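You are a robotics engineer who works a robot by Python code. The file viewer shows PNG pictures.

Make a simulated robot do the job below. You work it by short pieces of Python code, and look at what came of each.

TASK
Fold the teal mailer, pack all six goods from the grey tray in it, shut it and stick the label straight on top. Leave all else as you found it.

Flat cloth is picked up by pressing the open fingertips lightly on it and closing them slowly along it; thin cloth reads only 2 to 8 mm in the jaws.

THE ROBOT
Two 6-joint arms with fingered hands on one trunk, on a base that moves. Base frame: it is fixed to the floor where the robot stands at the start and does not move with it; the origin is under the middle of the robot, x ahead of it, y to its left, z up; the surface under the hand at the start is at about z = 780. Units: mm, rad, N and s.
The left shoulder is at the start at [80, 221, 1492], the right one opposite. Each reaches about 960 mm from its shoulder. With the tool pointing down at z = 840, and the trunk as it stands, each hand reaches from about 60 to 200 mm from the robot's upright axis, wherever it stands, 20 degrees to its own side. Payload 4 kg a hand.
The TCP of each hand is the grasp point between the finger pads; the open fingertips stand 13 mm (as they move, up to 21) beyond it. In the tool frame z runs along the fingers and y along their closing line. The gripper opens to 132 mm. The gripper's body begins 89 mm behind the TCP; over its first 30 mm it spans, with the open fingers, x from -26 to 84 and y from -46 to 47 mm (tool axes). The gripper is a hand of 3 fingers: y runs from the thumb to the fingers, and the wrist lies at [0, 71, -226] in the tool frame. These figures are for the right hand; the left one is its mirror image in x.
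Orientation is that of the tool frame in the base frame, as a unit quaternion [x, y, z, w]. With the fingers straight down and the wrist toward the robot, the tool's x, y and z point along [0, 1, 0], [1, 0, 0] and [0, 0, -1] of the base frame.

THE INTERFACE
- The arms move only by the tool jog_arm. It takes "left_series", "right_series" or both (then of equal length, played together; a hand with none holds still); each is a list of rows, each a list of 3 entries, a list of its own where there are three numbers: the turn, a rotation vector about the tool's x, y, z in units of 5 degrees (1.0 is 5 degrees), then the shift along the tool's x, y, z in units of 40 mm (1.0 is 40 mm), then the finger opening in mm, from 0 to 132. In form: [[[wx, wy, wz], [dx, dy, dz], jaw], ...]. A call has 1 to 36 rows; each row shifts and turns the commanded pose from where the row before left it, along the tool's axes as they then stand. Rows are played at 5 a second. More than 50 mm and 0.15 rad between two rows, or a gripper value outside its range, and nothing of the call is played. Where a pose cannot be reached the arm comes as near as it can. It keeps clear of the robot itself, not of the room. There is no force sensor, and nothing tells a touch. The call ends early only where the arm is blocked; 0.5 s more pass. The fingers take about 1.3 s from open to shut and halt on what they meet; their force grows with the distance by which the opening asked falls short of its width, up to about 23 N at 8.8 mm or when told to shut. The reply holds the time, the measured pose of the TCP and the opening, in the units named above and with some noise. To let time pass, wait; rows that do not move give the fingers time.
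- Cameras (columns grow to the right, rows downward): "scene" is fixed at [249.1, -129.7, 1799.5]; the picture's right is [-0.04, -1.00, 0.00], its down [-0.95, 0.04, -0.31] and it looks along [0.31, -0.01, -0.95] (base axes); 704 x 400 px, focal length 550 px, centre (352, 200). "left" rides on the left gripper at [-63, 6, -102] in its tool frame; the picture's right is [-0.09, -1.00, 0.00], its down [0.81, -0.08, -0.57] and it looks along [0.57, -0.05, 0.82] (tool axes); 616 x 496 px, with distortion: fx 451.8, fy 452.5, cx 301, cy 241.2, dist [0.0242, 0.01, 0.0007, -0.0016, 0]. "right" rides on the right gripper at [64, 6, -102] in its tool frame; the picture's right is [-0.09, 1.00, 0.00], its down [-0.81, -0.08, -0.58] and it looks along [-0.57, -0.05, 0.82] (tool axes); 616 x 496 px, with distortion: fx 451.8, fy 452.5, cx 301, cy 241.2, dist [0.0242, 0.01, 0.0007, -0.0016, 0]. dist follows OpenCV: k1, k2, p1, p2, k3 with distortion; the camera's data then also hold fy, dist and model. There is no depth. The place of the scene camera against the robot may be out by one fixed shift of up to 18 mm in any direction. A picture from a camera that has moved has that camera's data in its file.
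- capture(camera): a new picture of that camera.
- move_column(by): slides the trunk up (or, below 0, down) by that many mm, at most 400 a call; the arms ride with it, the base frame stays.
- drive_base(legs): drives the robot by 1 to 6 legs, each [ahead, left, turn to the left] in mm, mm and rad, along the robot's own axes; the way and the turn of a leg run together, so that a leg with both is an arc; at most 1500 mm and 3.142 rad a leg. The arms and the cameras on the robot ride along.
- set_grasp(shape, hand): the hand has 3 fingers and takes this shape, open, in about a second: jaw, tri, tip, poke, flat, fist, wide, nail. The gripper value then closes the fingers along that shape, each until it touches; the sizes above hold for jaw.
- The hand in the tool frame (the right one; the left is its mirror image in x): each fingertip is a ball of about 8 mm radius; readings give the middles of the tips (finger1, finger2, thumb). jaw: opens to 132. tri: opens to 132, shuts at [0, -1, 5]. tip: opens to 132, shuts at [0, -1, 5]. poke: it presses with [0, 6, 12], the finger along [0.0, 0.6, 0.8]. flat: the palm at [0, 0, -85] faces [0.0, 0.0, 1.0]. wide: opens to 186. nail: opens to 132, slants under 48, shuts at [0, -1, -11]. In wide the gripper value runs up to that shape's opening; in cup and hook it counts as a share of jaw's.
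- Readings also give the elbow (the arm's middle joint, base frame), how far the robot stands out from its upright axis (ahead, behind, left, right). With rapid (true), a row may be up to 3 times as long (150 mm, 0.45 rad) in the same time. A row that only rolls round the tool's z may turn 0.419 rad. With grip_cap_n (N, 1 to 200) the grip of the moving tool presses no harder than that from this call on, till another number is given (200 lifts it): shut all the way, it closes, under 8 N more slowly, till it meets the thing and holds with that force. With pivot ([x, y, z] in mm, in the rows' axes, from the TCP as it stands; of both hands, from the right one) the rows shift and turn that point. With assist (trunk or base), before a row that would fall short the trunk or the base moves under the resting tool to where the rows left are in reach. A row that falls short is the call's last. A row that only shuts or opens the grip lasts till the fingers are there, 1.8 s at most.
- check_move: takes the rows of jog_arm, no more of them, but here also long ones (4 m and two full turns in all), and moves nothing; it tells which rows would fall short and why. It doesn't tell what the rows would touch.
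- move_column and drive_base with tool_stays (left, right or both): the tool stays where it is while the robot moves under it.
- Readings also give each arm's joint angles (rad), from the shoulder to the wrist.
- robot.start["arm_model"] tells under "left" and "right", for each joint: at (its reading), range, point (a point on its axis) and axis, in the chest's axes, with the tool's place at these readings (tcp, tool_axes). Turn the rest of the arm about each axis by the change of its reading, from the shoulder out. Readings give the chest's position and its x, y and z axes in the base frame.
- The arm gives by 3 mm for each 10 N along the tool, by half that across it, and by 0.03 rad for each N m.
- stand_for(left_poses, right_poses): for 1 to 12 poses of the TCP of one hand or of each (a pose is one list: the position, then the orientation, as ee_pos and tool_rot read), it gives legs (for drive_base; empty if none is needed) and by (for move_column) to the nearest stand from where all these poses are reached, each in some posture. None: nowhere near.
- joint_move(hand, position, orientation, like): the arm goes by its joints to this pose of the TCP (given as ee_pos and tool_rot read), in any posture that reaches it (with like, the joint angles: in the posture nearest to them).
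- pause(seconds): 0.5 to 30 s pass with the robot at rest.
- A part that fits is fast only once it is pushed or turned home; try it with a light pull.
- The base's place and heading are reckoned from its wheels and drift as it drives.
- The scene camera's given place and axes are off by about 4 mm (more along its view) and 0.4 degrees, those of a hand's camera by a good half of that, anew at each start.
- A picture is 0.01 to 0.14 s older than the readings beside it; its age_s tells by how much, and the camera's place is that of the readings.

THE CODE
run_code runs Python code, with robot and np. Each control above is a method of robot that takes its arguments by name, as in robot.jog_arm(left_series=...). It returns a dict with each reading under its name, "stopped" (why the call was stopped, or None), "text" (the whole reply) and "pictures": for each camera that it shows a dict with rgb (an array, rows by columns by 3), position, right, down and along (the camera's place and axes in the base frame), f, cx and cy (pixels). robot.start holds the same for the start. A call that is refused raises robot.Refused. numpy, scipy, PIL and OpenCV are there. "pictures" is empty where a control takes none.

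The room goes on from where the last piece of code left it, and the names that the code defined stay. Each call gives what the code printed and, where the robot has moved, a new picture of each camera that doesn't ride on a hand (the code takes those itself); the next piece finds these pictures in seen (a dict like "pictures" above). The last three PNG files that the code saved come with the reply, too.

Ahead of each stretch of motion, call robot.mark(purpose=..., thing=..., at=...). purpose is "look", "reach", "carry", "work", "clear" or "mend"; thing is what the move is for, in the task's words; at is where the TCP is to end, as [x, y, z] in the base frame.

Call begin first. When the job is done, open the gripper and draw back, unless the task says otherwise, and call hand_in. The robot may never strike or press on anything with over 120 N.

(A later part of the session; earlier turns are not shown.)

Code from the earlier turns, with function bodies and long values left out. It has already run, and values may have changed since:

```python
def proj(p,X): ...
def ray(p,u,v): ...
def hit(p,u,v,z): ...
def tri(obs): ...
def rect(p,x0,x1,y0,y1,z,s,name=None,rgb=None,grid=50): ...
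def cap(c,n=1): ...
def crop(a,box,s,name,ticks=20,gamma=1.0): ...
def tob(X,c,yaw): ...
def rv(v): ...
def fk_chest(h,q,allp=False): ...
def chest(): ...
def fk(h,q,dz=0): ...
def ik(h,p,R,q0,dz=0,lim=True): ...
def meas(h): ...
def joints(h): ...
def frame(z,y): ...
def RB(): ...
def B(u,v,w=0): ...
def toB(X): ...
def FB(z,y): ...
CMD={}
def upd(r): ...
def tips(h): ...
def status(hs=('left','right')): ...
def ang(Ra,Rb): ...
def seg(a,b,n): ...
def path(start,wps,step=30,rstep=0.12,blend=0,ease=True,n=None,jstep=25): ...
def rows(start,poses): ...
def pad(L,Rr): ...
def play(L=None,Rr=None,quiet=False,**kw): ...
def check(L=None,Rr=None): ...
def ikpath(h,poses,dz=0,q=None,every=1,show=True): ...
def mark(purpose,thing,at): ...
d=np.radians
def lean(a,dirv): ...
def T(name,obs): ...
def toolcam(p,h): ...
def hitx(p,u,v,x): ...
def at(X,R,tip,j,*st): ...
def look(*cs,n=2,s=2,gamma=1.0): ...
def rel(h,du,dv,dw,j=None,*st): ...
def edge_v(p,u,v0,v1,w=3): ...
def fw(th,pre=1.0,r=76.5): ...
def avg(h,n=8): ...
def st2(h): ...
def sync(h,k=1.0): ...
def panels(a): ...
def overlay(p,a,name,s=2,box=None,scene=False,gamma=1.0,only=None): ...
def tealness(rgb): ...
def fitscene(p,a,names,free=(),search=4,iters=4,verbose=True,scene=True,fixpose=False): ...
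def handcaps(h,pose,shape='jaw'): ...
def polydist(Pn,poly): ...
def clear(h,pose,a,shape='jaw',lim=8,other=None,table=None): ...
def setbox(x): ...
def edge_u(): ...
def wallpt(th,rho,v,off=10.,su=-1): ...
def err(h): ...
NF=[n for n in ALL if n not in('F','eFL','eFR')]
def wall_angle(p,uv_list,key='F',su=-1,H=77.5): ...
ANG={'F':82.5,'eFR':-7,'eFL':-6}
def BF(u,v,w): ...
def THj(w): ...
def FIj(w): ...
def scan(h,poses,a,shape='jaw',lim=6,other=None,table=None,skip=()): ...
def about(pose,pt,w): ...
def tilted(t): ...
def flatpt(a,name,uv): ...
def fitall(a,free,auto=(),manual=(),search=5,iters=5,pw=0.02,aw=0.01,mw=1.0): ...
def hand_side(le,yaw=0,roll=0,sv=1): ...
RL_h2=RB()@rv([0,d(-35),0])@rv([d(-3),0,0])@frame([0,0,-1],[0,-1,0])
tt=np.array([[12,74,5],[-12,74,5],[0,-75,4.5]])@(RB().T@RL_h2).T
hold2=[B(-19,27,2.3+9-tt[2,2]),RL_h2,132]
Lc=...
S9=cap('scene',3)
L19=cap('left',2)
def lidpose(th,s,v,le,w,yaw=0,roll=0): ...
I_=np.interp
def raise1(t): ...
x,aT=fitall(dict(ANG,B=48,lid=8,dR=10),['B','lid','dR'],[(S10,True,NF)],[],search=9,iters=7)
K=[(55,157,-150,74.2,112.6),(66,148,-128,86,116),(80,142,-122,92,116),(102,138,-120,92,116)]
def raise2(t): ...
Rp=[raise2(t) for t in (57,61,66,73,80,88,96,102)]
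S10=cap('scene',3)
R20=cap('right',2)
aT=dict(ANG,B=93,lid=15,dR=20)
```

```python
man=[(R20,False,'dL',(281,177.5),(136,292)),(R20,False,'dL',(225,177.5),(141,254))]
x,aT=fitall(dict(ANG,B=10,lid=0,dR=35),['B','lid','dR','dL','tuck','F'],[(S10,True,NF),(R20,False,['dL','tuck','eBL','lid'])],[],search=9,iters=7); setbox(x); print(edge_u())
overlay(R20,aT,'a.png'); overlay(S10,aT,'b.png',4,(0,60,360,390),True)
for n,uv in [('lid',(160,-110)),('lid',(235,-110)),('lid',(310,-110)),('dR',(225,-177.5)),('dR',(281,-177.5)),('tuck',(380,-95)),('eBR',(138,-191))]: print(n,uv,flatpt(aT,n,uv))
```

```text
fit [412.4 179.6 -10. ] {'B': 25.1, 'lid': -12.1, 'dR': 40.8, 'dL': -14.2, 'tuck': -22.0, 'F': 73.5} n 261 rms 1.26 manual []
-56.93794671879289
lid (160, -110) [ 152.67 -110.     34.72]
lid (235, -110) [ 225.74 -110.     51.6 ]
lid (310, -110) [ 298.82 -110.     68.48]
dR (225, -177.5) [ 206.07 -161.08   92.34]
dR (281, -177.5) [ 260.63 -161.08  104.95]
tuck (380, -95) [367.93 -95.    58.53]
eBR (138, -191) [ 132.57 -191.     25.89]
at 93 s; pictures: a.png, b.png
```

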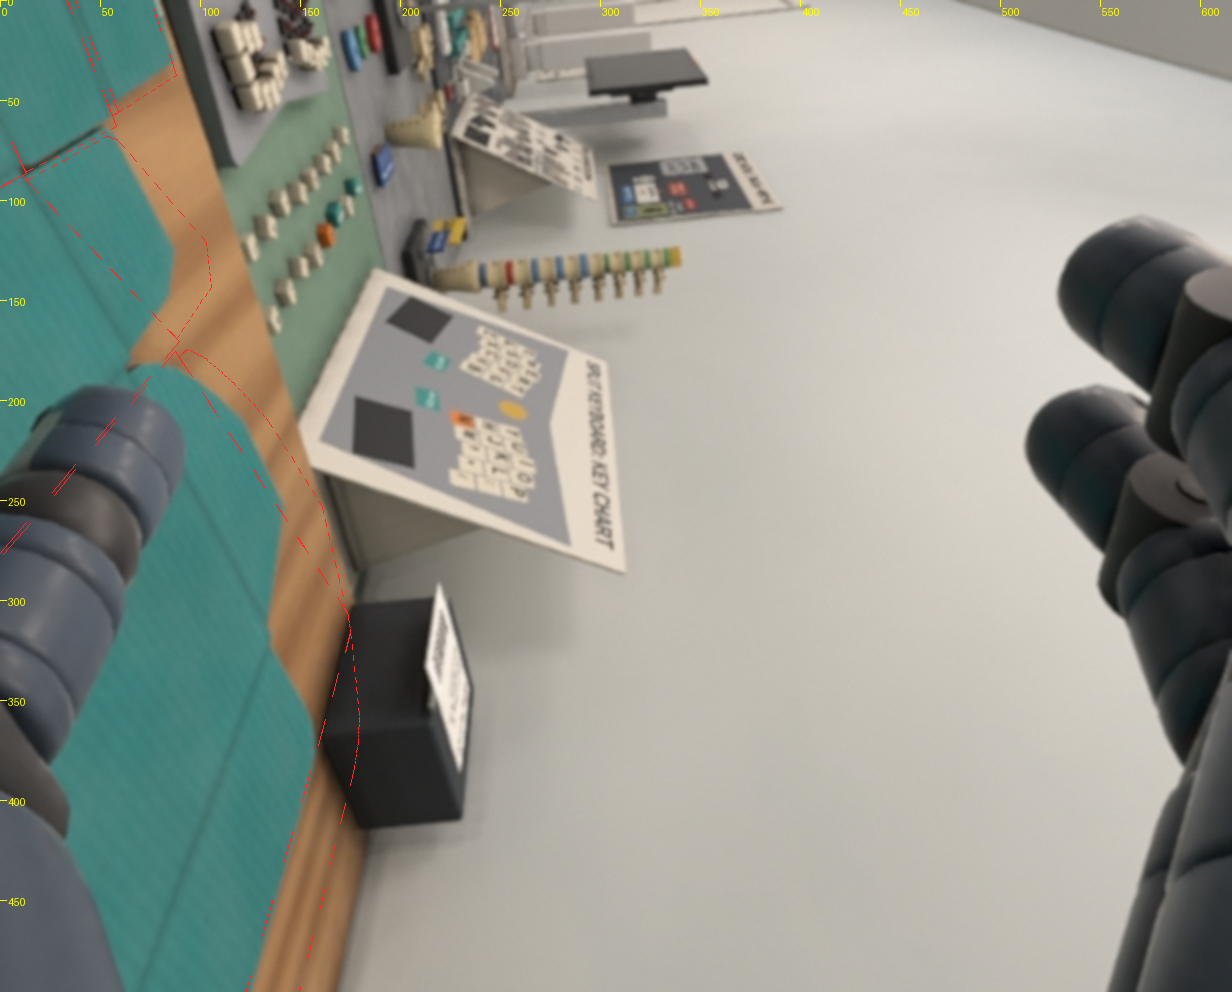

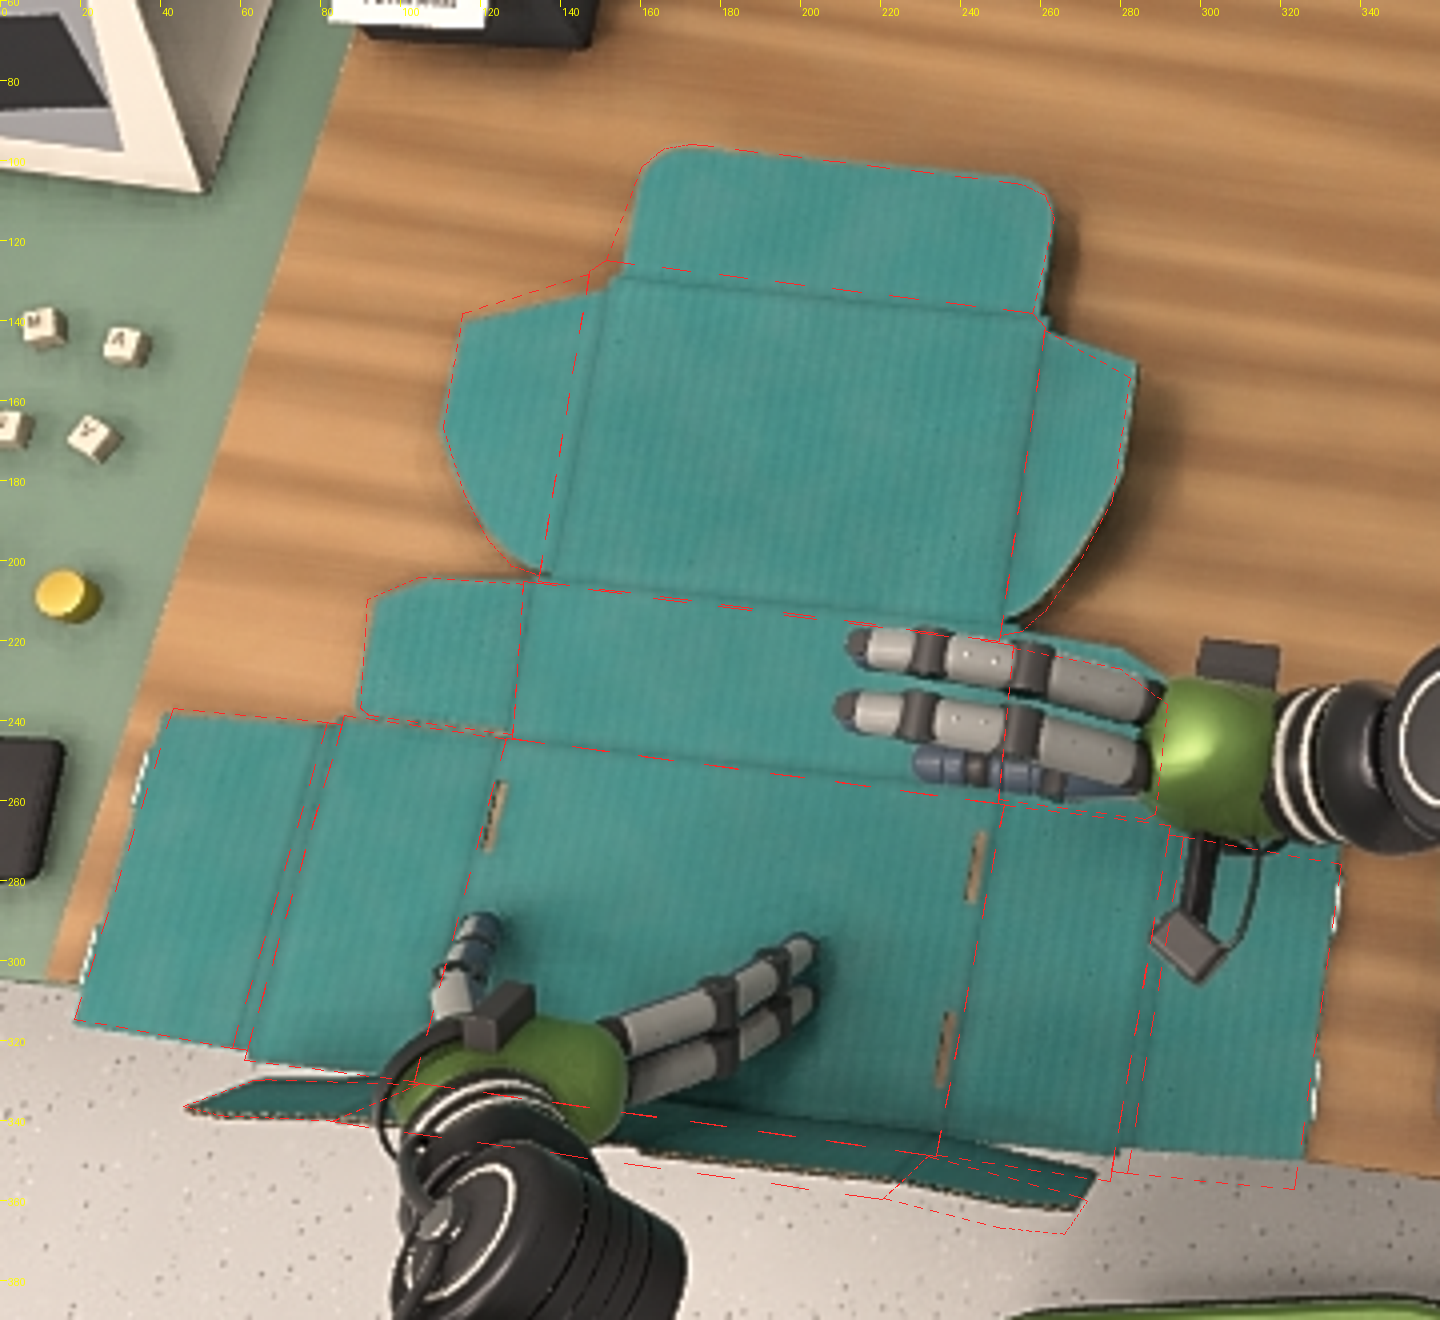

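```python
setbox([416.7,179.9,-8.5])
man=[(R20,False,'dL',(281,177.5),(135,292)),(R20,False,'dL',(225,177.5),(141.5,254)),(R20,False,'eBL',(138,191.5),(87,124)),(R20,False,'lid',(157.5,110),(65,184))]
x,aT=fitall(dict(ANG,B=8,lid=0,dR=40),['B','lid','dR','tuck'],[(S10,True,NF)],man,search=5,iters=6,mw=2); setbox(x); print(edge_u())
overlay(R20,aT,'a.png'); overlay(S10,aT,'b.png',4,(0,60,360,390),True)
for n,uv in [('lid',(160,-110)),('lid',(235,-110)),('lid',(310,-110)),('dR',(225,-177.5)),('dR',(281,-177.5)),('tuck',(380,-95)),('eBR',(138,-191))]: print(n,uv,flatpt(aT,n,uv))
```

```text
fit [417.4 179.9  -8.3] {'B': 6.8, 'lid': -1.4, 'dR': 37.5, 'tuck': -3.2} n 201 rms 0.71 manual [  5.  -23.4 -11.4 -26.1   0.6   0.8   0.1   0.1]
-61.734277698492946
lid (160, -110) [ 159.45 -110.     10.86]
lid (235, -110) [ 234.12 -110.     17.88]
lid (310, -110) [ 308.79 -110.     24.9 ]
dR (225, -177.5) [ 220.32 -163.58   57.82]
dR (281, -177.5) [ 276.07 -163.58   63.06]
tuck (380, -95) [378.73 -95.    27.74]
eBR (138, -191) [ 137.59 -191.      8.32]
at 93 s; pictures: a.png, b.png
```

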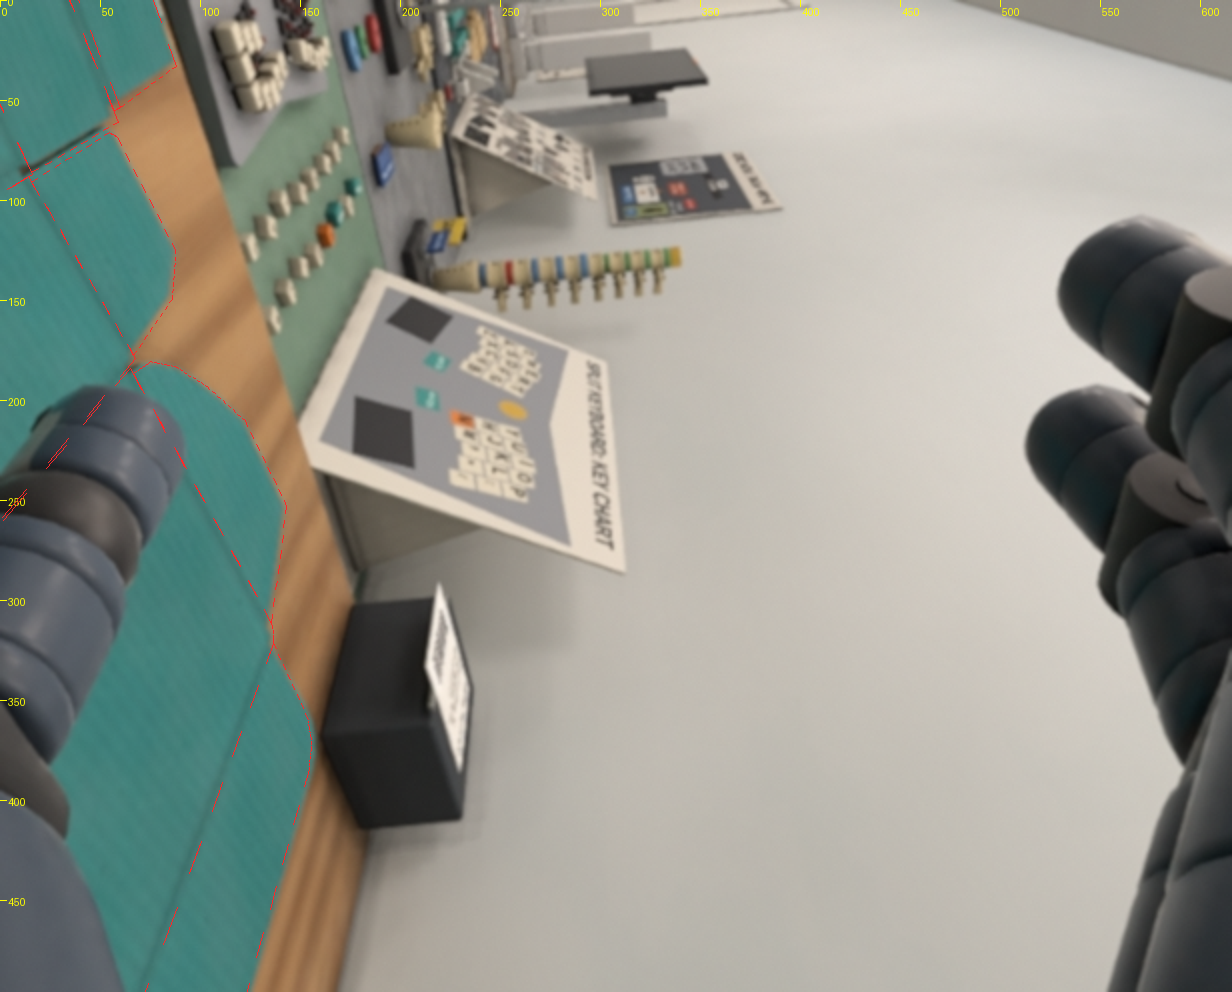

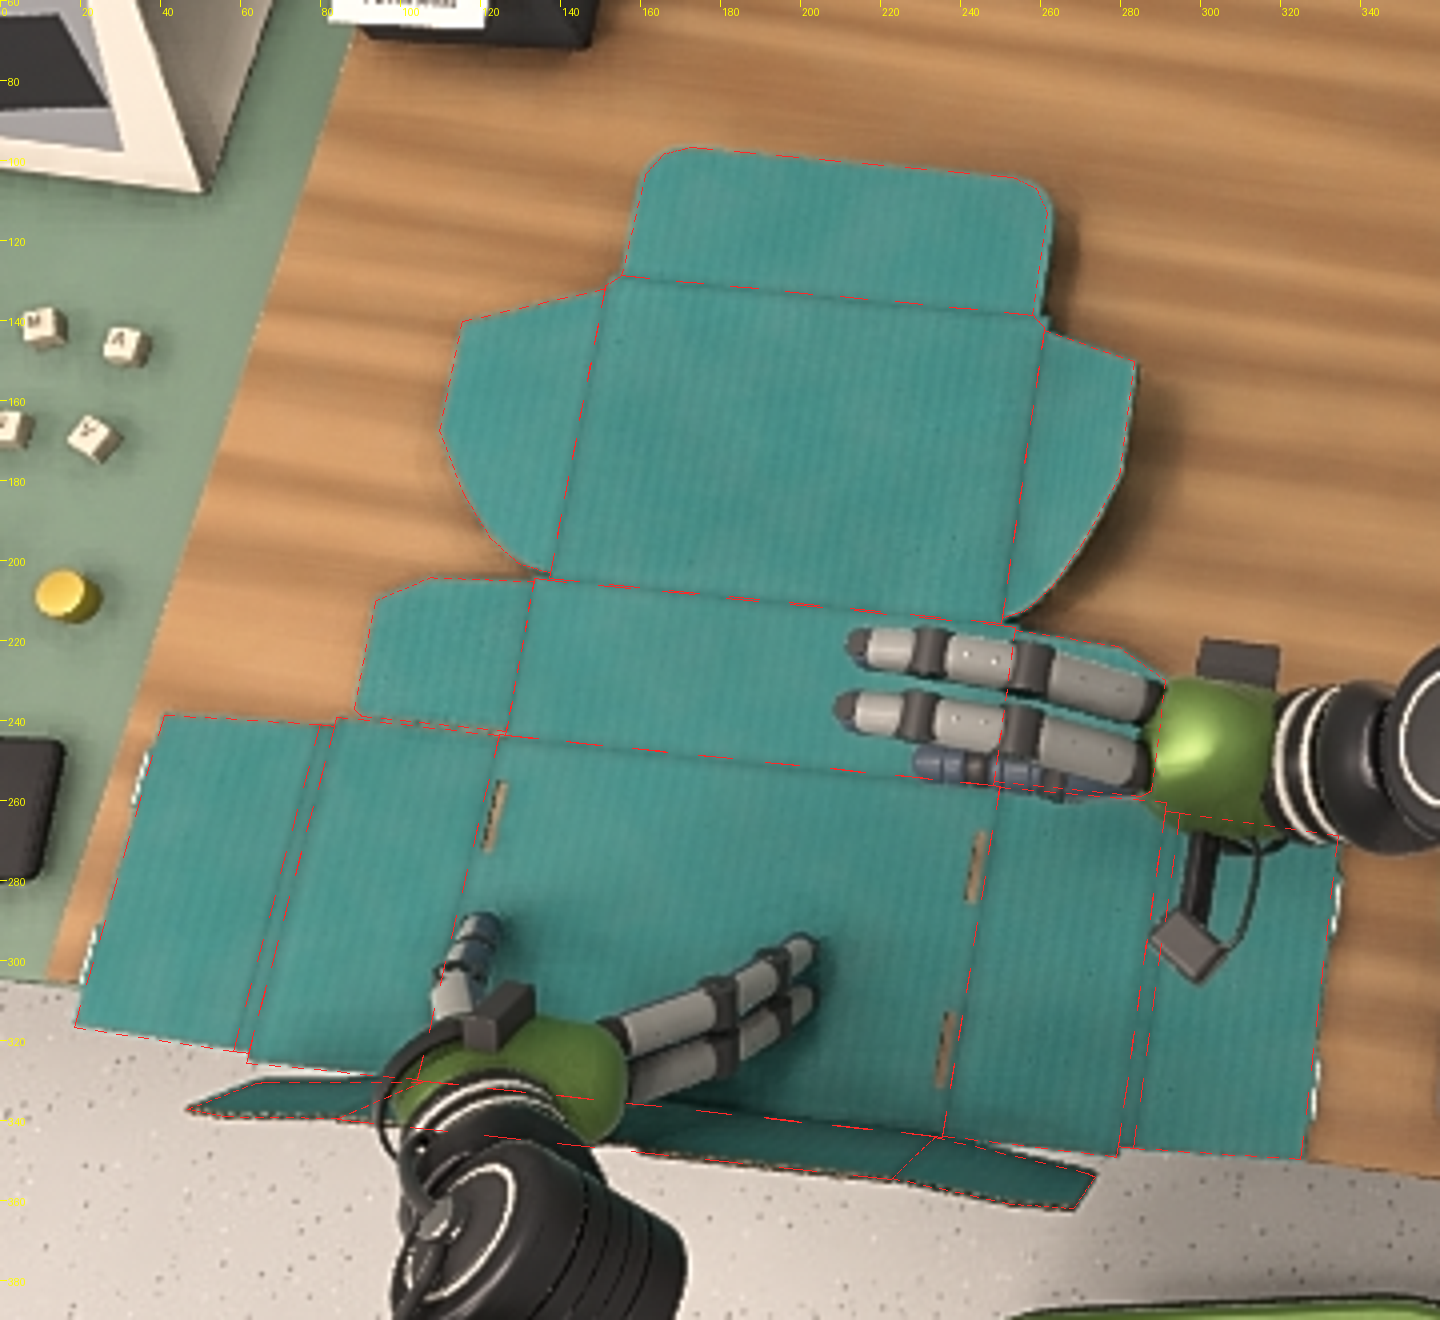

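```python
Rh=hand_side(66)
Rp=path(CMD['right'],[at(B(190,-185,105),hand_side(76),THj(96),96,36),at(B(243,-192,40),Rh,THj(80),80,26),at(B(246,-160,13),Rh,THj(80),80,18),at(B(246,-95,11.5),Rh,THj(80),80,15)],blend=0.6,jstep=14)
ikpath('right',Rp); scan('right',Rp,aT,table=-60)
K=[(7,166,-95,66,80),(20,168,-92,72,92),(45,170,-92,86,120),(70,170,-92,100,132),(104,168,-92,100,132)]
def raise3(t): return lidpose(t,*[I_(t,[k[0] for k in K],[k[i] for k in K]) for i in (1,2,3,4)])
for t in (20,45,70,80,85,90,95,104):
    for k in (0.1,0.3):
        tw=t/(1+0.55*k); a=dict(ANG,B=tw,lid=k*tw,dR=37)
        print(t,k,[c for c in clear('right',raise3(t),a,other=('left',CMD['left']),lim=14)][:4], [c for c in clear('left',CMD['left'],a,lim=5) if c[2] not in('base','F')][:2])
Rq=[raise3(t) for t in (9,13,19,26,34,42,50,58,66,74,82,90,97,102,104)]
ikpath('right',Rp+Rq); check(None,Rp+Rq)
```

```text
right ik err max 21.4 at 15 min [-0.22 -0.03  0.    0.21  0.51 -1.39 -1.69] max [-0.01  0.73  0.    1.51  0.87 -0.81 -1.47] end [-0.22  0.73  0.    0.21  0.53 -0.81 -1.51]
right near: [(-12.3, 15, 'thp', 'dR'), (-7.1, 15, 'thm', 'dR'), (-7.1, 15, 'thm', 'lid'), (-6.2, 15, 'thd', 'dR'), (-6.2, 15, 'thd', 'lid'), (2.5, 15, 'thd', 'table')]
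20 0.1 [(-9.5, 'thp', 'dR'), (-5.6, 'thm', 'dR'), (-5.6, 'thm', 'lid'), (-4.0, 'thd', 'lid')] []
20 0.3 [(-9.4, 'thp', 'dR'), (-5.6, 'thm', 'dR'), (-5.6, 'thm', 'lid'), (-4.0, 'thd', 'dR')] []
45 0.1 [(-4.7, 'thm', 'dR'), (-4.7, 'thm', 'lid'), (-3.4, 'thd', 'lid'), (-3.3, 'thd', 'dR')] []
45 0.3 [(-4.5, 'thm', 'dR'), (-4.5, 'thm', 'lid'), (-3.2, 'thd', 'lid'), (-3.1, 'thd', 'dR')] []
70 0.1 [(-1.8, 'thm', 'dR'), (-1.8, 'thm', 'lid'), (-0.8, 'thd', 'dR'), (-0.8, 'thd', 'lid')] []
70 0.3 [(-1.5, 'thm', 'dR'), (-1.5, 'thm', 'lid'), (-0.5, 'thd', 'dR'), (-0.5, 'thd', 'lid')] []
80 0.1 [(-1.4, 'thm', 'dR'), (-1.4, 'thm', 'lid'), (-0.4, 'thd', 'dR'), (-0.4, 'thd', 'lid')] []
80 0.3 [(-1.0, 'thm', 'dR'), (-1.0, 'thm', 'lid'), (0.0, 'thd', 'dR'), (0.0, 'thd', 'lid')] []
85 0.1 [(-1.2, 'thm', 'dR'), (-1.2, 'thm', 'lid'), (-0.2, 'thd', 'dR'), (-0.2, 'thd', 'lid')] []
85 0.3 [(-0.7, 'thm', 'dR'), (-0.7, 'thm', 'lid'), (0.1, 'thd', 'lid'), (0.3, 'thd', 'dR')] []
90 0.1 [(-1.0, 'thm', 'dR'), (-1.0, 'thm', 'lid'), (-0.2, 'thd', 'lid'), (0.0, 'thd', 'dR')] []
90 0.3 [(-0.4, 'thm', 'dR'), (-0.4, 'thm', 'lid'), (0.1, 'thd', 'lid'), (0.6, 'thd', 'dR')] []
95 0.1 [(-0.7, 'thm', 'dR'), (-0.7, 'thm', 'lid'), (-0.2, 'thd', 'lid'), (0.3, 'thd', 'dR')] []
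95 0.3 [(-0.1, 'thm', 'dR'), (-0.1, 'thm', 'lid'), (0.1, 'thd', 'lid'), (0.9, 'thd', 'dR')] []
104 0.1 [(-0.4, 'thm', 'dR'), (-0.4, 'thm', 'lid'), (-0.3, 'thd', 'lid'), (0.6, 'thd', 'dR')] []
104 0.3 [(0.1, 'thd', 'lid'), (0.3, 'thm', 'dR'), (0.3, 'thm', 'lid'), (1.3, 'thd', 'dR')] []
right ik err max 21.4 at 15 min [-0.22 -0.08  0.    0.21  0.51 -1.39 -1.69] max [-0.01  0.76  0.    1.57  1.06 -0.81 -1.47] end [-0.16 -0.08  0.    1.57  1.05 -1.27 -1.49]
31 rows: right hand would fall short: row 11, 12, 14, 16 (row 11: the arm is stretched; short by 12.0 mm and 0.0 rad; another posture of the arm reaches the last pose; with assist the robot looks for a place from which the rows are in reach)
right fingertips at the last pose, as now bent (base frame): [[437.0, 61.0, 1086.0], [461.0, 57.0, 1086.0], [453.0, 81.0, 955.0]]
at 93 s; pictures: scene
```

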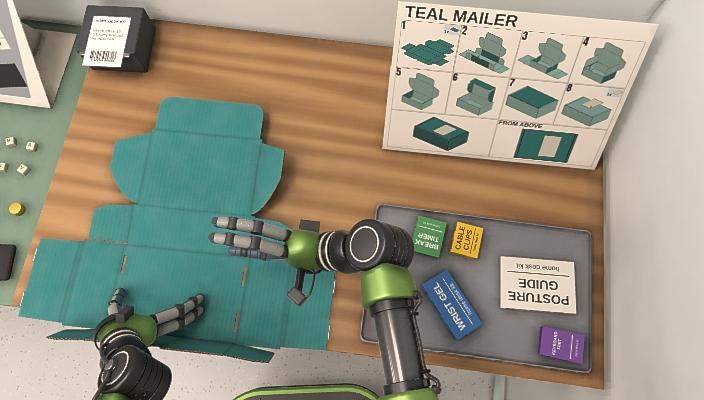

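```python
Rh=hand_side(74,-18)
Rp=path(CMD['right'],[at(B(185,-185,105),hand_side(80,-10),THj(96),96,36),at(B(228,-192,40),Rh,THj(80),80,26),at(B(230,-160,14),Rh,THj(80),80,18),at(B(238,-95,12),Rh,THj(80),80,15)],blend=0.6,jstep=14)
K=[(7,158,-95,74,80,-18),(20,162,-92,78,92,-12),(45,170,-92,88,120,0),(70,170,-92,100,132,2),(104,168,-92,100,132,4)]
def raise3(t): return lidpose(t,*[I_(t,[k[0] for k in K],[k[i] for k in K]) for i in (1,2,3,4,5)])
Rq=[raise3(t) for t in (10,14,19,26,34,42)]
ikpath('right',Rp+Rq); scan('right',Rp,aT,table=-60)
r=robot.check_move(right_series=rows(CMD['right'],Rp+Rq)); print(r['text'])
if 'every row is in reach' in r['text']:
    mark('mend','teal mailer: thumb under the lid',Rp[-1][0])
    play(None,Rp)
    R21=cap('right',2); overlay(R21,aT,'a.png')
```

```text
right ik err max 0.0 at 16 min [-0.22 -0.04  0.    0.42  0.61 -1.31 -1.57] max [-0.    0.56  0.    1.52  0.88 -0.72 -1.35] end [-0.12  0.41  0.    0.89  0.86 -1.18 -1.57]
right near: [(-7.5, 14, 'thp', 'dR'), (-6.7, 14, 'thm', 'dR'), (-6.7, 14, 'thm', 'lid'), (-5.8, 14, 'thd', 'dR'), (-5.8, 14, 'thd', 'lid'), (3.0, 14, 'thd', 'table'), (4.5, 12, 'thm', 'table')]
every row is in reach
right fingertips at the last pose, as now bent (base frame): [[604.0, 69.0, 1021.0], [628.0, 65.0, 1021.0], [615.0, 59.0, 888.0]]
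right B [241.77 -88.31  59.5 ] err(B) [ 0.93 -2.04 -0.84] rot err [0.14 0.02 0.11] w 80.1 jaw q [-0.21  0.52  0.    0.49  0.71 -0.74 -1.37]
   tipsB [[236.2, -67.4, 104.5], [258.5, -74.9, 104.5], [238.4, -97.3, 11.3]]
t 97.0 stopped None chest z 1491.6
at 97 s; pictures: scene, a.png
```

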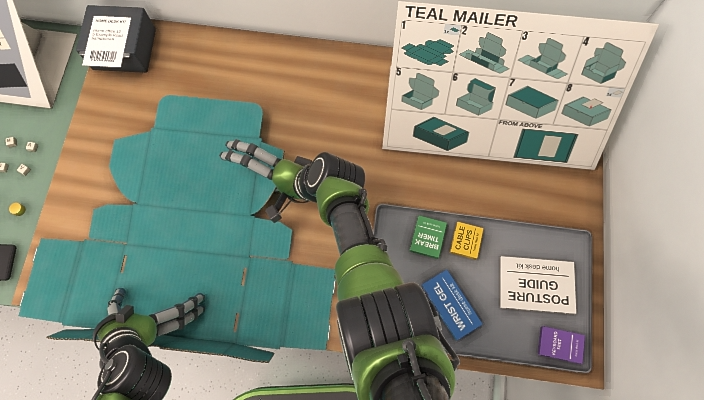

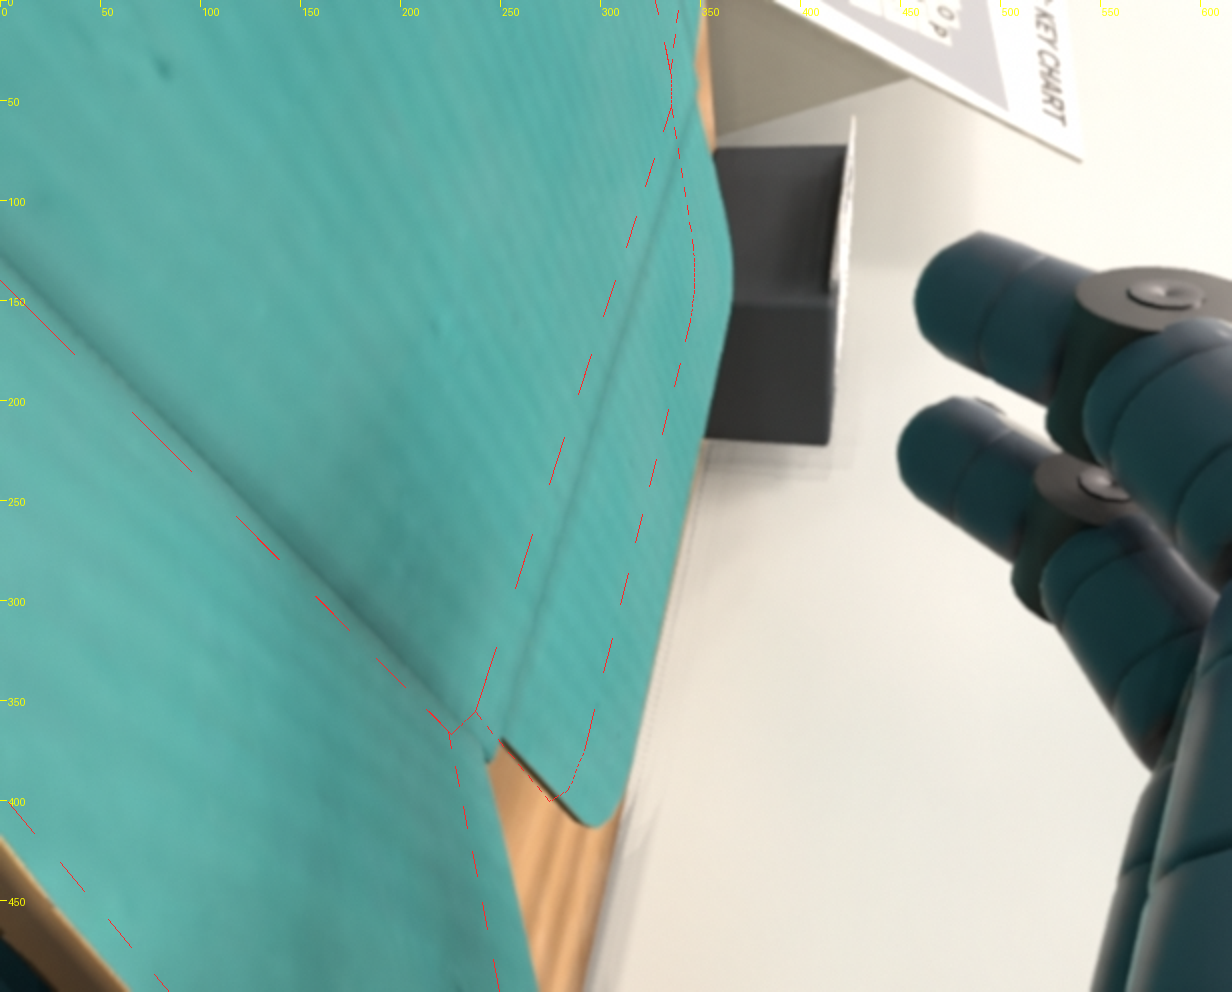

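```python
for t in (14,26,42,58,74,90):
    tw=t/1.1; a=dict(ANG,B=tw,lid=.2*tw,dR=45)
    print(t,[c for c in clear('right',raise3(t),a,other=('left',CMD['left']),lim=14) if not c[1].startswith('th')][:4])
Rq=[raise3(t) for t in (10,14,19,26,34,42,50,58,66,72)]
mark('work','teal mailer: raise the back wall with the lid',Rq[-1][0])
play(None,Rq)
S10=cap('scene',3); R21=cap('right',2)
x,aT=fitall(dict(ANG,B=63,lid=14,dR=45),['B','lid','dR','tuck'],[(S10,True,NF)],[],search=7,iters=6,pw=0.3); print(edge_u())
overlay(R21,aT,'a.png'); overlay(S10,aT,'b.png',4,(0,60,360,390),True)
```

```text
14 [(9.9, 'body', 'dR')]
26 [(12.7, 'body', 'dR')]
42 []
58 []
74 []
90 []
right B [ 143.   -111.68  232.  ] err(B) [-0.15 -2.24 -0.86] rot err [-0.04 -0.5  -0.31] w 131.8 jaw q [-0.09  0.18  0.    1.24  1.06 -1.33 -1.61]
   tipsB [[130.9, -119.9, 306.0], [154.2, -118.8, 306.2], [143.2, -94.9, 158.4]]
t 99.5 stopped None chest z 1491.6
fit [416.8 180.   -8.4] {'B': 68.0, 'lid': 6.4, 'dR': 38.2, 'tuck': 0.8} n 200 rms 0.66 manual []
-61.734277698492946
at 100 s; pictures: scene, a.png, b.png
```

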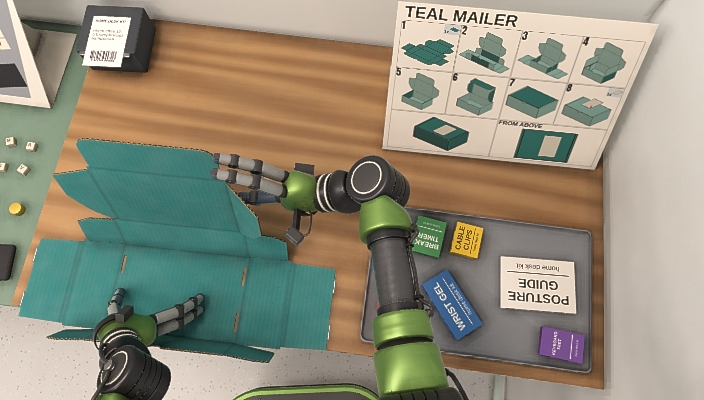

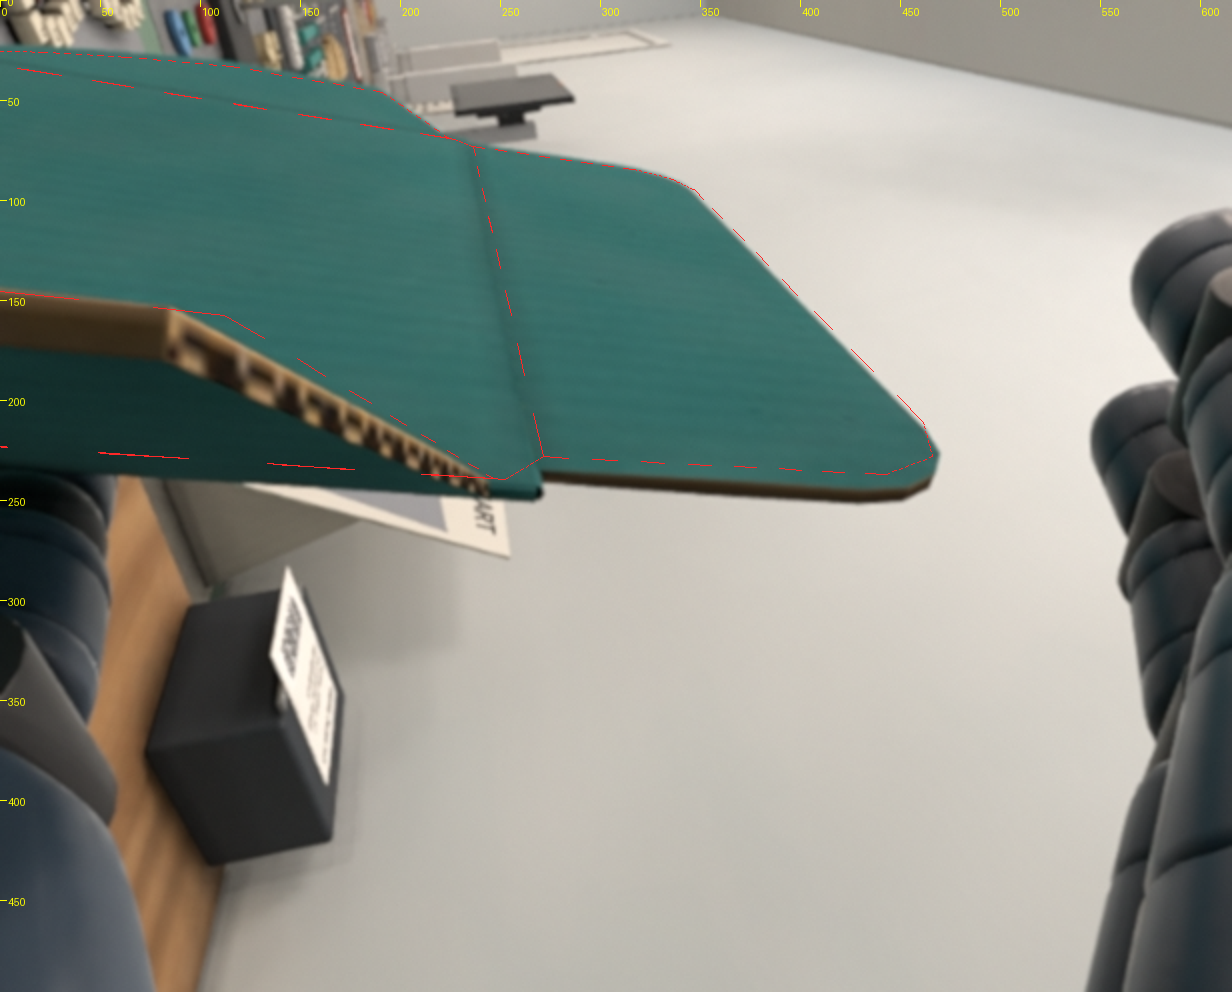

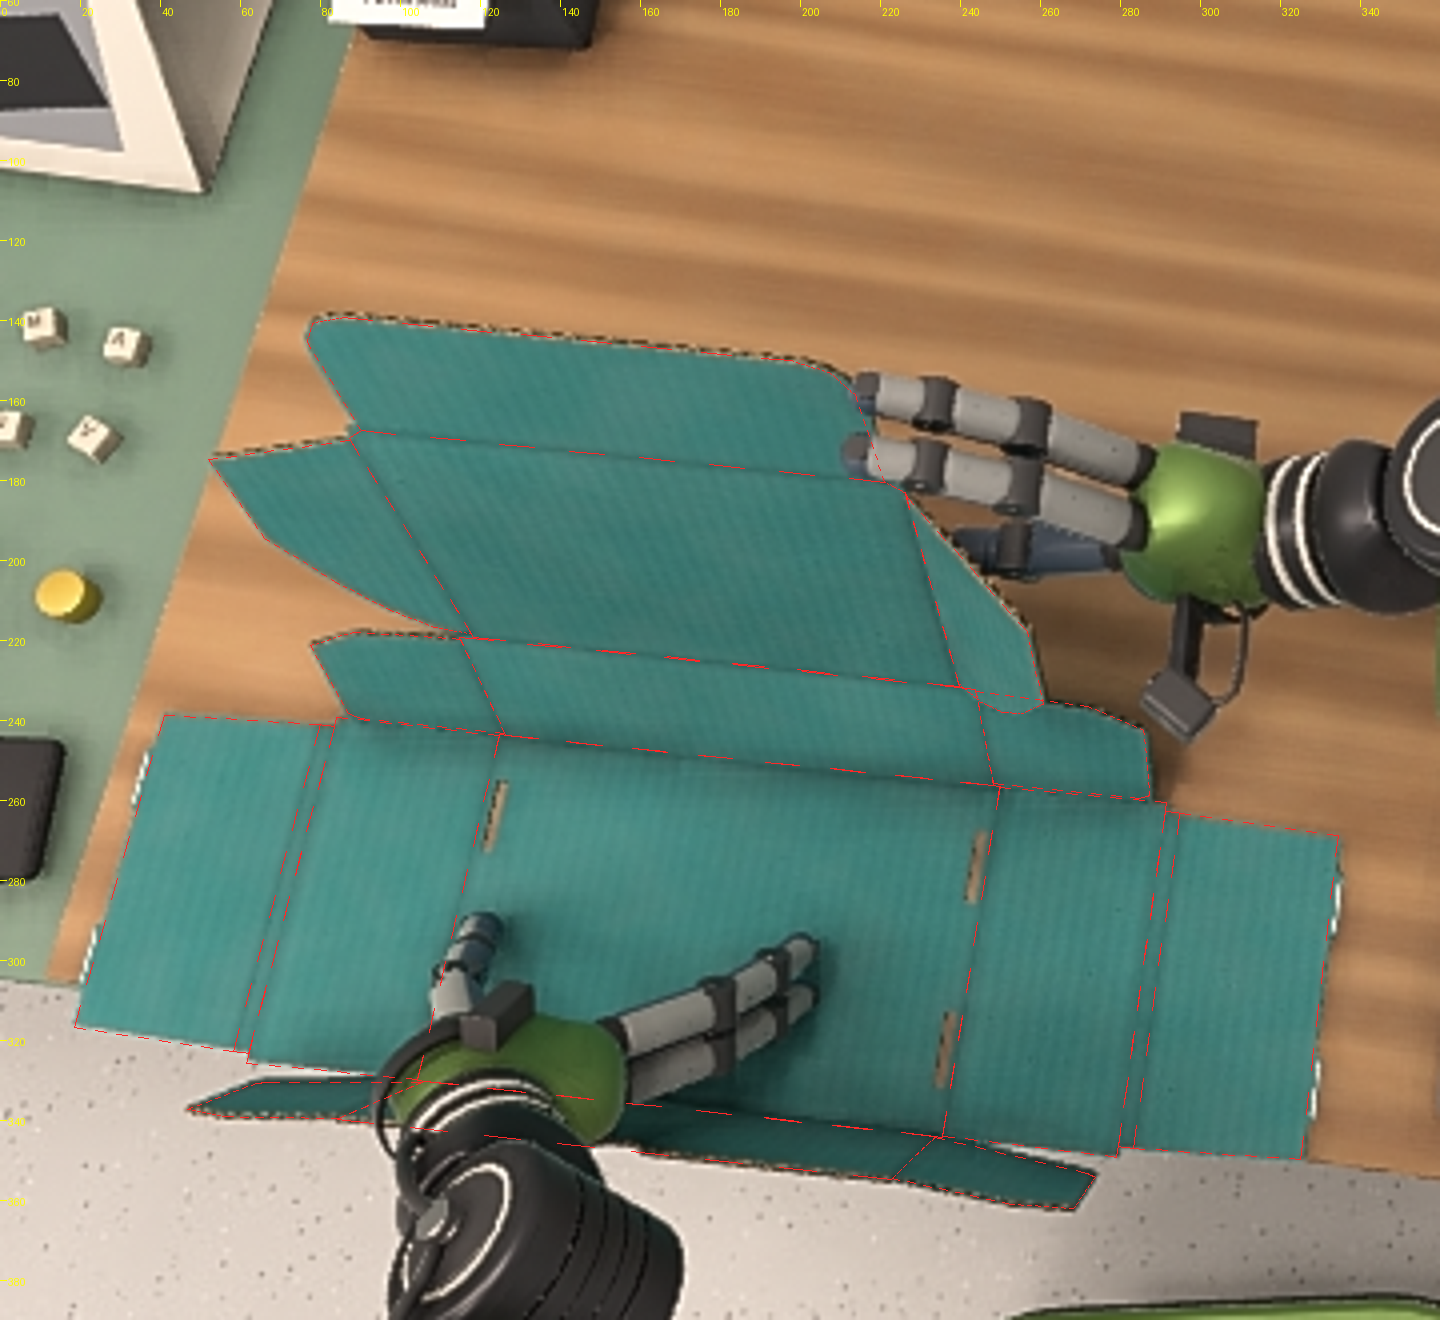

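```python
K2=[(72,170,-92,100,132,2,0),(98,166,-92,100,132,4,0),(108,125,-92,90,104,12,8),(117,70,-90,74,74,22,12),(142,64,-90,62,60,24,12)]
def raise4(t): return lidpose(t,*[I_(t,[k[0] for k in K2],[k[i] for k in K2]) for i in (1,2,3,4,5,6)])
for t in (80,88,95,102,108,113,117,125,133,142):
    ld=min(6,121-t); a=dict(ANG,B=t-2*(t<112),lid=ld,dR=38)
    print(t,[c for c in clear('right',raise4(t),a,other=('left',CMD['left']),lim=12,table=-60)][:4],'|',[c for c in clear('left',CMD['left'],a,lim=8) if c[2] not in('base','F')][:2])
ts=[76,82,89,95,99,102,105,108,110,112,114,117,121,126,131,136,140]
Rq=[raise4(t) for t in ts]
ikpath('right',Rq); check(None,Rq)
print(max(np.linalg.norm(Rq[i+1][0]-Rq[i][0]) for i in range(len(Rq)-1)),max(ang(Rq[i+1][1],Rq[i][1]) for i in range(len(Rq)-1)))
```

```text
80 [(3.3, 'thm', 'dR'), (3.3, 'thm', 'lid'), (3.7, 'thd', 'lid'), (4.3, 'thd', 'dR')] | []
88 [(3.6, 'thd', 'lid'), (3.7, 'thm', 'dR'), (3.7, 'thm', 'lid'), (4.7, 'thd', 'dR')] | []
95 [(3.5, 'thd', 'lid'), (4.1, 'thm', 'dR'), (4.1, 'thm', 'lid'), (5.1, 'thd', 'dR')] | []
102 [(2.3, 'thd', 'lid'), (4.3, 'thm', 'dR'), (4.3, 'thm', 'lid'), (5.1, 'thd', 'dR')] | []
108 [(0.6, 'thd', 'lid'), (3.5, 'thm', 'dR'), (3.5, 'thm', 'lid'), (4.3, 'thd', 'dR')] | []
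113 [(1.7, 'thd', 'lid'), (5.5, 'thm', 'lid'), (5.6, 'thm', 'dR'), (6.5, 'thd', 'dR')] | []
117 [(-0.1, 'thd', 'B'), (2.2, 'thd', 'lid'), (4.6, 'thm', 'B'), (7.0, 'thm', 'lid')] | []
125 [(-0.1, 'thd', 'B'), (3.4, 'thd', 'lid'), (4.6, 'thm', 'B'), (7.1, 'thm', 'eBR')] | []
133 [(-0.1, 'thd', 'B'), (4.6, 'thm', 'B'), (4.8, 'thd', 'lid'), (7.1, 'thm', 'eBR')] | []
142 [(-0.2, 'thd', 'B'), (4.6, 'thm', 'B'), (6.4, 'thd', 'lid'), (7.1, 'thm', 'eBR')] | [(5.0, 'wrist', 'tuck')]
right ik err max 0.0 at 3 min [-0.36  0.02  0.    1.    0.42 -1.49 -1.58] max [-0.1   0.31  0.    1.46  1.06 -1.33 -1.41] end [-0.36  0.26  0.    1.1   0.42 -1.48 -1.41]
17 rows: every row is in reach
right fingertips at the last pose, as now bent (base frame): [[439.0, 139.0, 932.0], [462.0, 143.0, 927.0], [439.0, 68.0, 800.0]]
23.924105215229865 0.10937644579552112
at 100 s; pictures: scene
```

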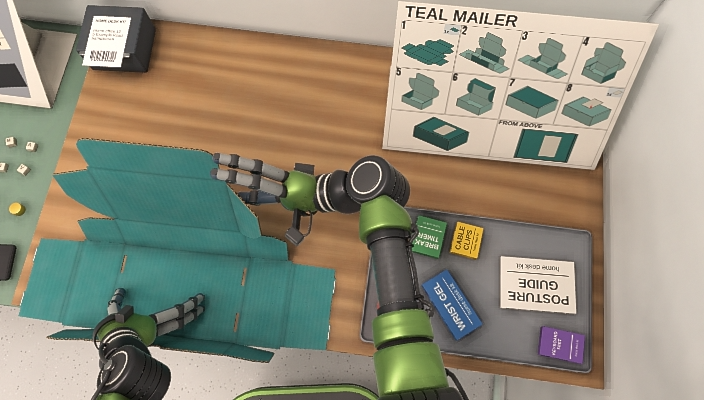

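```python
mark('work','teal mailer: fold the back wall over',Rq[11][0])
play([rel('left',0,0,-1),rel('left',0,0,-2)],Rq[:12])
S10=cap('scene',3); R21=cap('right',2)
x,aT=fitall(dict(ANG,B=115,lid=0,dR=38),['B','lid','dR','tuck'],[(S10,True,['sL','iL','sR','iR','rL','rR'])],[],search=7,iters=6,pw=0.02); setbox(x)
overlay(R21,aT,'a.png'); overlay(S10,aT,'b.png',4,(0,160,360,400),True)
```

```text
left B [-18.22  26.73  17.4 ] err(B) [0.11 0.08 8.2 ] rot err [-0.22 -0.5   0.26] w 132.0 jaw q [-0.26 -0.42  0.    1.65 -0.93 -0.94 -0.78]
   tipsB [[-27.6, -46.9, 9.6], [-8.6, -48.0, 23.6], [-13.6, 101.2, 10.8]]
right B [ 63.2  -80.66 113.9 ] err(B) [-0.27 -1.73  1.2 ] rot err [ 0.15 -0.08 -0.24] w 76.7 jaw q [-0.27  0.29  0.    1.03  0.61 -1.48 -1.53]
   tipsB [[54.3, -65.5, 157.4], [76.9, -57.4, 153.0], [57.9, -93.3, 65.9]]
t 102.8 stopped None chest z 1492.0
fit [416.8 180.8  -8.4] {'B': 115.0, 'lid': 0.0, 'dR': 38.0, 'tuck': 0.0} n 71 rms 0.61 manual []
at 103 s; pictures: scene, a.png, b.png
```

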